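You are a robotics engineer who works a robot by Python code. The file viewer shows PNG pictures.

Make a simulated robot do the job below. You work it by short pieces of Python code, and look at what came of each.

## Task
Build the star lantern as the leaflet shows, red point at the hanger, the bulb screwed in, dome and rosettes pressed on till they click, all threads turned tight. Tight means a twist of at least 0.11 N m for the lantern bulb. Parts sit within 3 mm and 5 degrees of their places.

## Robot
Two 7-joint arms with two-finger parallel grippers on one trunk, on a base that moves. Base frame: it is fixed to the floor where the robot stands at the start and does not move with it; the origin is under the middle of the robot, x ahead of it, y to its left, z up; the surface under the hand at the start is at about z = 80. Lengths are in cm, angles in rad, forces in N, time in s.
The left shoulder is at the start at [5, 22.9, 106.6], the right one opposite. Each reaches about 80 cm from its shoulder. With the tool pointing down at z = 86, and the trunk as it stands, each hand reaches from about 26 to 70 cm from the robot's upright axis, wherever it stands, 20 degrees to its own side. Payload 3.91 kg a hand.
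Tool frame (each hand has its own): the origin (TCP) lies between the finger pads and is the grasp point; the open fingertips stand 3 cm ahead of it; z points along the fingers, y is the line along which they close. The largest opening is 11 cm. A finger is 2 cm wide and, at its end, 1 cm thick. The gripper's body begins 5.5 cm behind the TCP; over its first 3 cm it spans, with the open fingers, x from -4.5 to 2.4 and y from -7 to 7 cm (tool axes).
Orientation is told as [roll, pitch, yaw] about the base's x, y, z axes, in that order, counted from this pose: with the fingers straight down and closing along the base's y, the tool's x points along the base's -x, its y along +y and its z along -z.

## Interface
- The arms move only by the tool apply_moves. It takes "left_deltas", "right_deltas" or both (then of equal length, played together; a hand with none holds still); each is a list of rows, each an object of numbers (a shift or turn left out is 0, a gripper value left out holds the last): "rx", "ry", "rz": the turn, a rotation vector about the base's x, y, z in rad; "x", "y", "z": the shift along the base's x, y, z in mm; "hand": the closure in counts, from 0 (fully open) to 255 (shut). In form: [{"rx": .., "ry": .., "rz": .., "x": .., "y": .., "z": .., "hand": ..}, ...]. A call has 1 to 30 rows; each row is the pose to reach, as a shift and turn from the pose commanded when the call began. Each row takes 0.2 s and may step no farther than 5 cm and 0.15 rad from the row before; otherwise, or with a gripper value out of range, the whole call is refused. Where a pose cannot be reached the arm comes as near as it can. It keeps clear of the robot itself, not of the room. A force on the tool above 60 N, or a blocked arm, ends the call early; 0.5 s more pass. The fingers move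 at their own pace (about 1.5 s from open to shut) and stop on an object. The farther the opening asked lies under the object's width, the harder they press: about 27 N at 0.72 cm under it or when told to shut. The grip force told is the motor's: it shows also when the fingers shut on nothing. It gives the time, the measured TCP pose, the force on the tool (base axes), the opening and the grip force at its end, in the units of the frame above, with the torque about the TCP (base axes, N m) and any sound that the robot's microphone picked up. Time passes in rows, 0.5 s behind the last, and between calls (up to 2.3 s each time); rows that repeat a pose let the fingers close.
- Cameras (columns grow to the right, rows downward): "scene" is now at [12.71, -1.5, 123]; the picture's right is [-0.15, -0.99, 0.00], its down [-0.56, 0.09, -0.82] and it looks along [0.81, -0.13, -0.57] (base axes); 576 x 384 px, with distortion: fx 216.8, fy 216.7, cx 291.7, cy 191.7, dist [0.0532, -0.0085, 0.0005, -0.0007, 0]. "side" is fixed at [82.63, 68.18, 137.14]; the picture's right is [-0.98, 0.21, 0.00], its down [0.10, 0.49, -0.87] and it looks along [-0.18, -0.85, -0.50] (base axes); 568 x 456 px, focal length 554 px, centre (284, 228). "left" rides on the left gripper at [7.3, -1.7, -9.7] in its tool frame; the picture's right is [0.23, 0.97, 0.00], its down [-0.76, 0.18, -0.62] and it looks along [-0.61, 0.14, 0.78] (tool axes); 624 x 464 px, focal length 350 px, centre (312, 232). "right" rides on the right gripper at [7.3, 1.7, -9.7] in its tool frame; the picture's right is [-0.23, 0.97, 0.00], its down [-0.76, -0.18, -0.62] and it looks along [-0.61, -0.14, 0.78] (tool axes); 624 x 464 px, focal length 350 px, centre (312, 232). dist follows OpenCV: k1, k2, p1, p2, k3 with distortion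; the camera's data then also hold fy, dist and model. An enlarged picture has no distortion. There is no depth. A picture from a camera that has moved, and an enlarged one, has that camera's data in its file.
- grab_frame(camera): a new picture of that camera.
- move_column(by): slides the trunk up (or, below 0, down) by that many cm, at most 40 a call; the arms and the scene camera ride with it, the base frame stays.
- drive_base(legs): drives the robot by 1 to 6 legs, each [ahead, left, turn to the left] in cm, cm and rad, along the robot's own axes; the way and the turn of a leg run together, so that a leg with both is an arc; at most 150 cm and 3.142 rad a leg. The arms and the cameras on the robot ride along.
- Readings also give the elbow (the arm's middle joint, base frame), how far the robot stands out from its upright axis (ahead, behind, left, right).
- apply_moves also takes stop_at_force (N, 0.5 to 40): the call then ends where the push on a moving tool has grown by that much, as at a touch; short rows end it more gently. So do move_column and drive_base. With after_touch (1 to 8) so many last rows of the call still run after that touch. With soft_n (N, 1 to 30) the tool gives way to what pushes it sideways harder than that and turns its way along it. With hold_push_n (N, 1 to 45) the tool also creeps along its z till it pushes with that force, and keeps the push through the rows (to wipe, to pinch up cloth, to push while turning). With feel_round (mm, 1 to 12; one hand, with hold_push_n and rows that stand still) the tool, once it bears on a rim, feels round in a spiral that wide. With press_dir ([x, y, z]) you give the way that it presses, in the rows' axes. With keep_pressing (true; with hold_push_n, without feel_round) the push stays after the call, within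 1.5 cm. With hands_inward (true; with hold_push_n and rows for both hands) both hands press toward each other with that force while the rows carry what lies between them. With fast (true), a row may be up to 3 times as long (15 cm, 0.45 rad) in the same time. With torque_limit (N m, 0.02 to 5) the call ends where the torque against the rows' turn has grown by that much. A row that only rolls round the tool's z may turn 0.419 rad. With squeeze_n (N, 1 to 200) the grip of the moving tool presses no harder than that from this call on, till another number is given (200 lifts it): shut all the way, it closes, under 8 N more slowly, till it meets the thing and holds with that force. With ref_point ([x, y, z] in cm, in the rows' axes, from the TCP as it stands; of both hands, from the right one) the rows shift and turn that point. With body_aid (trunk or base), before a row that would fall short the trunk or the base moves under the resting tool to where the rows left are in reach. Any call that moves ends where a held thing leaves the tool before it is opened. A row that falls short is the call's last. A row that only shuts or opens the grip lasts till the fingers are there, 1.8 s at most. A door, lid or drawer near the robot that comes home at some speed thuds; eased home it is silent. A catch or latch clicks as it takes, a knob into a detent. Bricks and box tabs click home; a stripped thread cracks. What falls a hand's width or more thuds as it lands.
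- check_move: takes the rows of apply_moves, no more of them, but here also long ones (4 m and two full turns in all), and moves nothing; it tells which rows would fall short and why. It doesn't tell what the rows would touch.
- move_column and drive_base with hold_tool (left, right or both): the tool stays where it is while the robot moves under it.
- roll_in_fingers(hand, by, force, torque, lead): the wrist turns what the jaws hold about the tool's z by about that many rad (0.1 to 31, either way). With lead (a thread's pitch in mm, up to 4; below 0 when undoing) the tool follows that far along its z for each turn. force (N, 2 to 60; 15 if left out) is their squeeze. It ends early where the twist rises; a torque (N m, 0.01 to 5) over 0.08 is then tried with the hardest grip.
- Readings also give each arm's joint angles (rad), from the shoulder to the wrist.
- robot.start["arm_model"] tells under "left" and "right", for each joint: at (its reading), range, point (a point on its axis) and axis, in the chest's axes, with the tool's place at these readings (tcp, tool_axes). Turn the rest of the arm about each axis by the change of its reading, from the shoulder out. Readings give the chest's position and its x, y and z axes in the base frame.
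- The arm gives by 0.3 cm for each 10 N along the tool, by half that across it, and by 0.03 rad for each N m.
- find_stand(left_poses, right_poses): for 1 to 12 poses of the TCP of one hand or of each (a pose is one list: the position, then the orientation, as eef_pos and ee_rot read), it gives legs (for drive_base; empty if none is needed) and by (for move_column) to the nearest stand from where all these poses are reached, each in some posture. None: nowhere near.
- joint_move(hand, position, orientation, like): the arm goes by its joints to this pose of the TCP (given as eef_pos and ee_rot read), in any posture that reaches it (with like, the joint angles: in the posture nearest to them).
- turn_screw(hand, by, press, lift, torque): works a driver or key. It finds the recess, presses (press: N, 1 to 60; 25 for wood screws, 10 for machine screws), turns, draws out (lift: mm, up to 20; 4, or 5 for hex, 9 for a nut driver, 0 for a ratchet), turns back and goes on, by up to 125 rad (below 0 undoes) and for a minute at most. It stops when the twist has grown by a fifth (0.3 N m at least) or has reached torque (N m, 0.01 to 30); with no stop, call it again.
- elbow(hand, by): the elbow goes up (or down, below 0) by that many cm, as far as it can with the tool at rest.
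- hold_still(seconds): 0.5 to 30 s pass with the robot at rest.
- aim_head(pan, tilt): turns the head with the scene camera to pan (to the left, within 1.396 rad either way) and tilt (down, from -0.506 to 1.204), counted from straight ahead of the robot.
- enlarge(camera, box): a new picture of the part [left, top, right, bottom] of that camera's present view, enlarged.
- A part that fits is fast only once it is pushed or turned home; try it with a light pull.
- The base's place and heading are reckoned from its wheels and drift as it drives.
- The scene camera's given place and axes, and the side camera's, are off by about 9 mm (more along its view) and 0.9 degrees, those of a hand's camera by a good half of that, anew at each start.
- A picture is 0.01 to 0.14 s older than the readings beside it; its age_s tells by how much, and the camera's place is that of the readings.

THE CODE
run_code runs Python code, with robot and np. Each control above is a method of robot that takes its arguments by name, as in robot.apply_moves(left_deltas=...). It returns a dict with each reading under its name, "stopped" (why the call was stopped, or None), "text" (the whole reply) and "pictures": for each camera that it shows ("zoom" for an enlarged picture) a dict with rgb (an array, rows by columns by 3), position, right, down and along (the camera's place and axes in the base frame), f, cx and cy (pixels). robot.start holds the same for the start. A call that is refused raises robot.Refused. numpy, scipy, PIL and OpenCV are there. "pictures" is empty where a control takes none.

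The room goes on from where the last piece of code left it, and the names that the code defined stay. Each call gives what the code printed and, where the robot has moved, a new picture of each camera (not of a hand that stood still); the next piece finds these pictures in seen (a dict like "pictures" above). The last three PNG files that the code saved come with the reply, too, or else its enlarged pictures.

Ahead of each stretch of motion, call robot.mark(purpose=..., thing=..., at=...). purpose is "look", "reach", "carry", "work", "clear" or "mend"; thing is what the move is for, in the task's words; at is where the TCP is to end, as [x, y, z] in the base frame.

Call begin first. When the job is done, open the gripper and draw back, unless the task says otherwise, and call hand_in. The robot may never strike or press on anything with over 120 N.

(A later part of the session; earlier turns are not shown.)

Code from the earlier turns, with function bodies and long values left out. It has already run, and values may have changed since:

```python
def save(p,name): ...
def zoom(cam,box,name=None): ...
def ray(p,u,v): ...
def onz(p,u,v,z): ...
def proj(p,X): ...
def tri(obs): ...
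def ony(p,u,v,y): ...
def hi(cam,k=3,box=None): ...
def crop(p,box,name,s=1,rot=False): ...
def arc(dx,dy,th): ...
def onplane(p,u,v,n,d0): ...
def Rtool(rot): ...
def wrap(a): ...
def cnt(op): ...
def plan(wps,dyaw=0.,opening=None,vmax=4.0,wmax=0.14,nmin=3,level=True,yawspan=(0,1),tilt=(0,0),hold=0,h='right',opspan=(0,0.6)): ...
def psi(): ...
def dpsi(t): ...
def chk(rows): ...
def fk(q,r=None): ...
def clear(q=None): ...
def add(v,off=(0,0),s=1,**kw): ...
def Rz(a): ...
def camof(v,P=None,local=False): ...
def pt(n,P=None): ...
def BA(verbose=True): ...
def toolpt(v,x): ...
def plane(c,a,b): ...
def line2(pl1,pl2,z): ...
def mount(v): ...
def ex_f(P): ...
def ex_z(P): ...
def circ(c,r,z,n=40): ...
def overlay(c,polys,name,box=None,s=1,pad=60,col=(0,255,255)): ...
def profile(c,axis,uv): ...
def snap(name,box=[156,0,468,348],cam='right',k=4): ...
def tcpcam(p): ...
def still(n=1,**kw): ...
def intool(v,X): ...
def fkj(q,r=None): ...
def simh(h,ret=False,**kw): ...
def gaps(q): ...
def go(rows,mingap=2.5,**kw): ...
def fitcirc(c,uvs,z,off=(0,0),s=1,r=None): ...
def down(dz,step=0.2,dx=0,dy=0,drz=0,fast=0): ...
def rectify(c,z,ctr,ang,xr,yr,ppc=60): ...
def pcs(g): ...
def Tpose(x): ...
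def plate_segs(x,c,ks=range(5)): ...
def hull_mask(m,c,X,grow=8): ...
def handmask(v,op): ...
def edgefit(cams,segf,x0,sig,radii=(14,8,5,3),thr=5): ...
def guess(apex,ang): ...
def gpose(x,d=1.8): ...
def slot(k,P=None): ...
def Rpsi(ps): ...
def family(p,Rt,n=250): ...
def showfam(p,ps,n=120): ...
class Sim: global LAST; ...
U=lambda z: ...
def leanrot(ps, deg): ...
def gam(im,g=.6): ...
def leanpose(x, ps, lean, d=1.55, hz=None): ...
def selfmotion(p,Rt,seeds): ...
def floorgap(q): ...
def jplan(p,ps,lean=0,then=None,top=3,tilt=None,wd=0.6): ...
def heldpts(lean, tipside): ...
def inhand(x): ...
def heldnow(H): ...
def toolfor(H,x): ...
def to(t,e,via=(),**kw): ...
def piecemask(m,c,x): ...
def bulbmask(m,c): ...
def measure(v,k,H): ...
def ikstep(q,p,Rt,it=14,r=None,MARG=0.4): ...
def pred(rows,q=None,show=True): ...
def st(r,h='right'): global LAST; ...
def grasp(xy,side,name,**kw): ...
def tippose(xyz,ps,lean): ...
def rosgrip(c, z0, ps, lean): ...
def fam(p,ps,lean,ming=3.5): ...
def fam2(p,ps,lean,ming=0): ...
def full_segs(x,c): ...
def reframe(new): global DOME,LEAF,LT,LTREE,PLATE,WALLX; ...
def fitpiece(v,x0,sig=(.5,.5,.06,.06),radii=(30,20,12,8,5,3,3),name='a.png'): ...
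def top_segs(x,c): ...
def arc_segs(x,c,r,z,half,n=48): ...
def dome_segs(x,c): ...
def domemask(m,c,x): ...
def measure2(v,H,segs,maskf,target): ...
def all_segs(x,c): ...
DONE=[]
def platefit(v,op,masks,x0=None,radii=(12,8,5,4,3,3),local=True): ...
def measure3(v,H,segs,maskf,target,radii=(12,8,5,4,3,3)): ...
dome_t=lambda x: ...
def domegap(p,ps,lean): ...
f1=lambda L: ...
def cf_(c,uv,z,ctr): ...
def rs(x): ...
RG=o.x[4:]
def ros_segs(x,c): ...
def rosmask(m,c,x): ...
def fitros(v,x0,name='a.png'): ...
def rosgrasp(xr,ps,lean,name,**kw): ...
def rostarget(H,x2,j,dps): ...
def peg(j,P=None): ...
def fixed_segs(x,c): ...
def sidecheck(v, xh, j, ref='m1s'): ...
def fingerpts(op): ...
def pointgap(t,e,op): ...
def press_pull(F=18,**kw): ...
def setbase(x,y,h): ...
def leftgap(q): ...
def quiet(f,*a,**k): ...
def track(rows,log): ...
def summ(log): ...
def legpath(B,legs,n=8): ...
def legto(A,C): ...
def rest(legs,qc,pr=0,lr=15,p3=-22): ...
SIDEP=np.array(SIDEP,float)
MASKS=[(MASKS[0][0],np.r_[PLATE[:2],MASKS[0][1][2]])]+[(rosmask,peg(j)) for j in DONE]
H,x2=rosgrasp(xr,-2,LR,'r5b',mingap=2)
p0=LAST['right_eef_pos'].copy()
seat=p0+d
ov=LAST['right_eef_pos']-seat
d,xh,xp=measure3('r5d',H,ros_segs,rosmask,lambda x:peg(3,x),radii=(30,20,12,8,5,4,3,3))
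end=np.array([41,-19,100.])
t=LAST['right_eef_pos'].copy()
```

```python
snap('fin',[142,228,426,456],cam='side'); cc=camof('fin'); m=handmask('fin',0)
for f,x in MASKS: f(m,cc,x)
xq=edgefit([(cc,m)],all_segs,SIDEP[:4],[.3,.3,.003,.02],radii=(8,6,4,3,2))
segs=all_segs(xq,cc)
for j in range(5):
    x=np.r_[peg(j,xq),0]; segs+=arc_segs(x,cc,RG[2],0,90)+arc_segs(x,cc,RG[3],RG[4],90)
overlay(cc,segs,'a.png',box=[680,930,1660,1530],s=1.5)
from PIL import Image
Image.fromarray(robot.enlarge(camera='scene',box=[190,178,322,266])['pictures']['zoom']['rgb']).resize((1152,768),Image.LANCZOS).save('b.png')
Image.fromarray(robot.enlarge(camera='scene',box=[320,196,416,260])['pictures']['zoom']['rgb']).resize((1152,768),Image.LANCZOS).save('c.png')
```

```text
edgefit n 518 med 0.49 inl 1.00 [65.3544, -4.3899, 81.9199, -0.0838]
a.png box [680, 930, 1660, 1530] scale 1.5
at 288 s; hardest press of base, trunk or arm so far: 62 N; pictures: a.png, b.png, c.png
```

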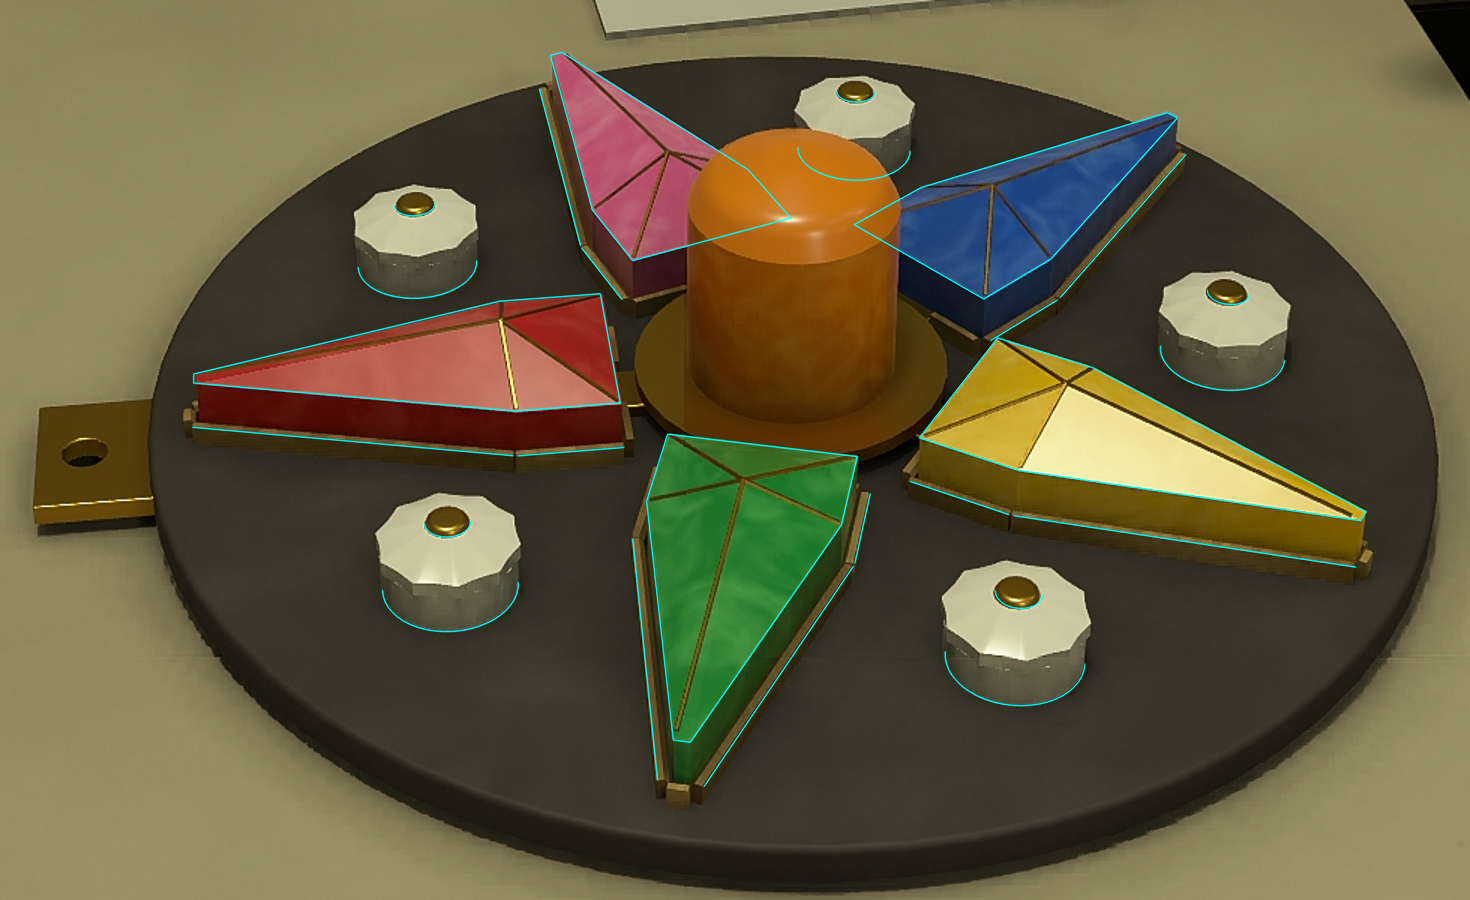

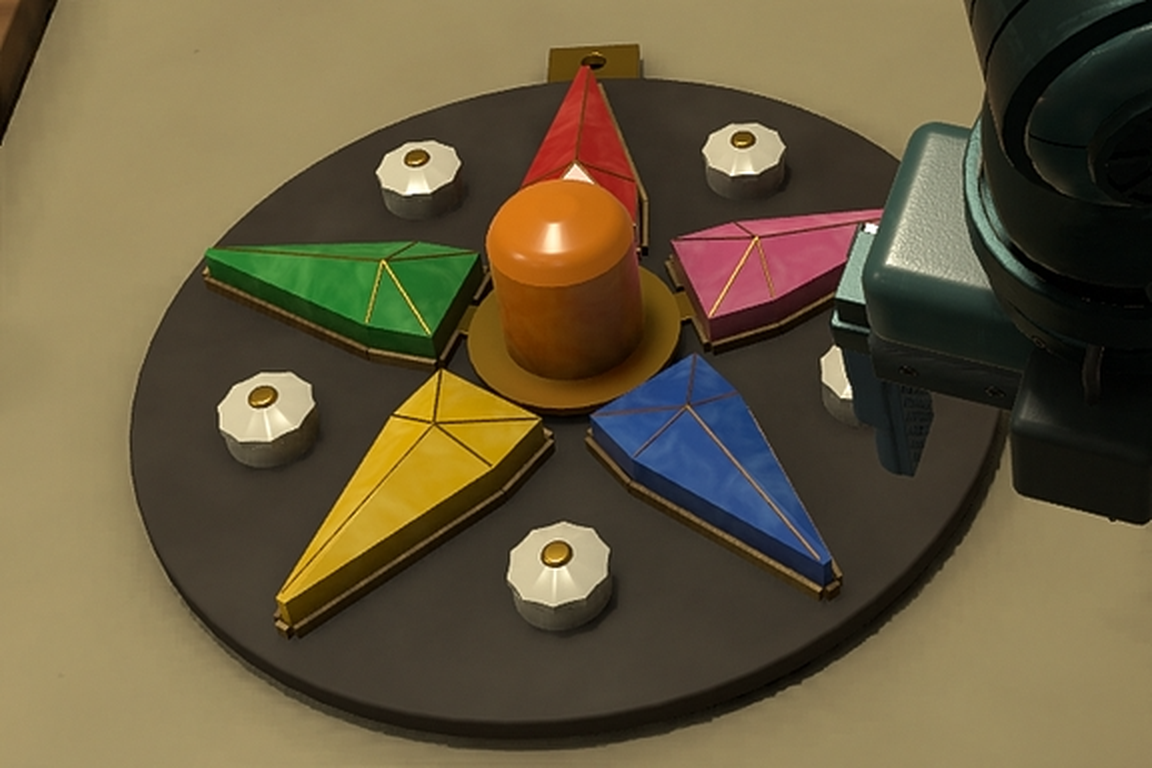

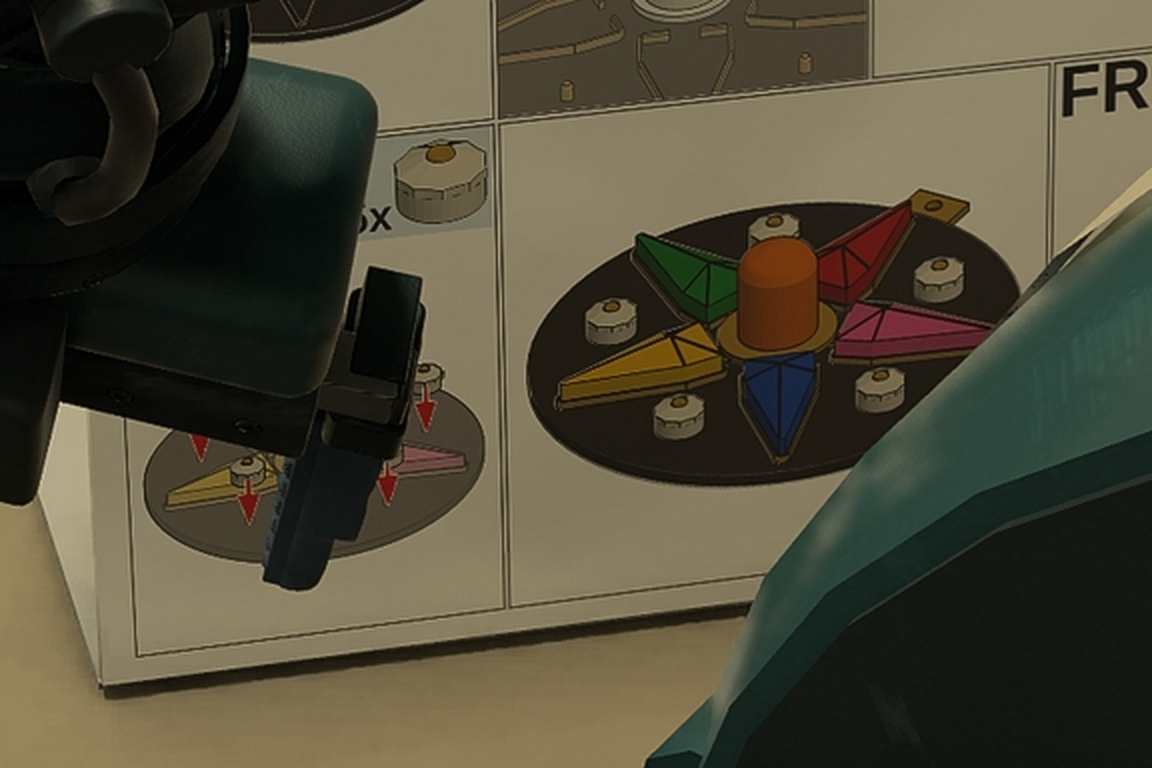

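Request:
hand_in()

```text
Handed in.
```

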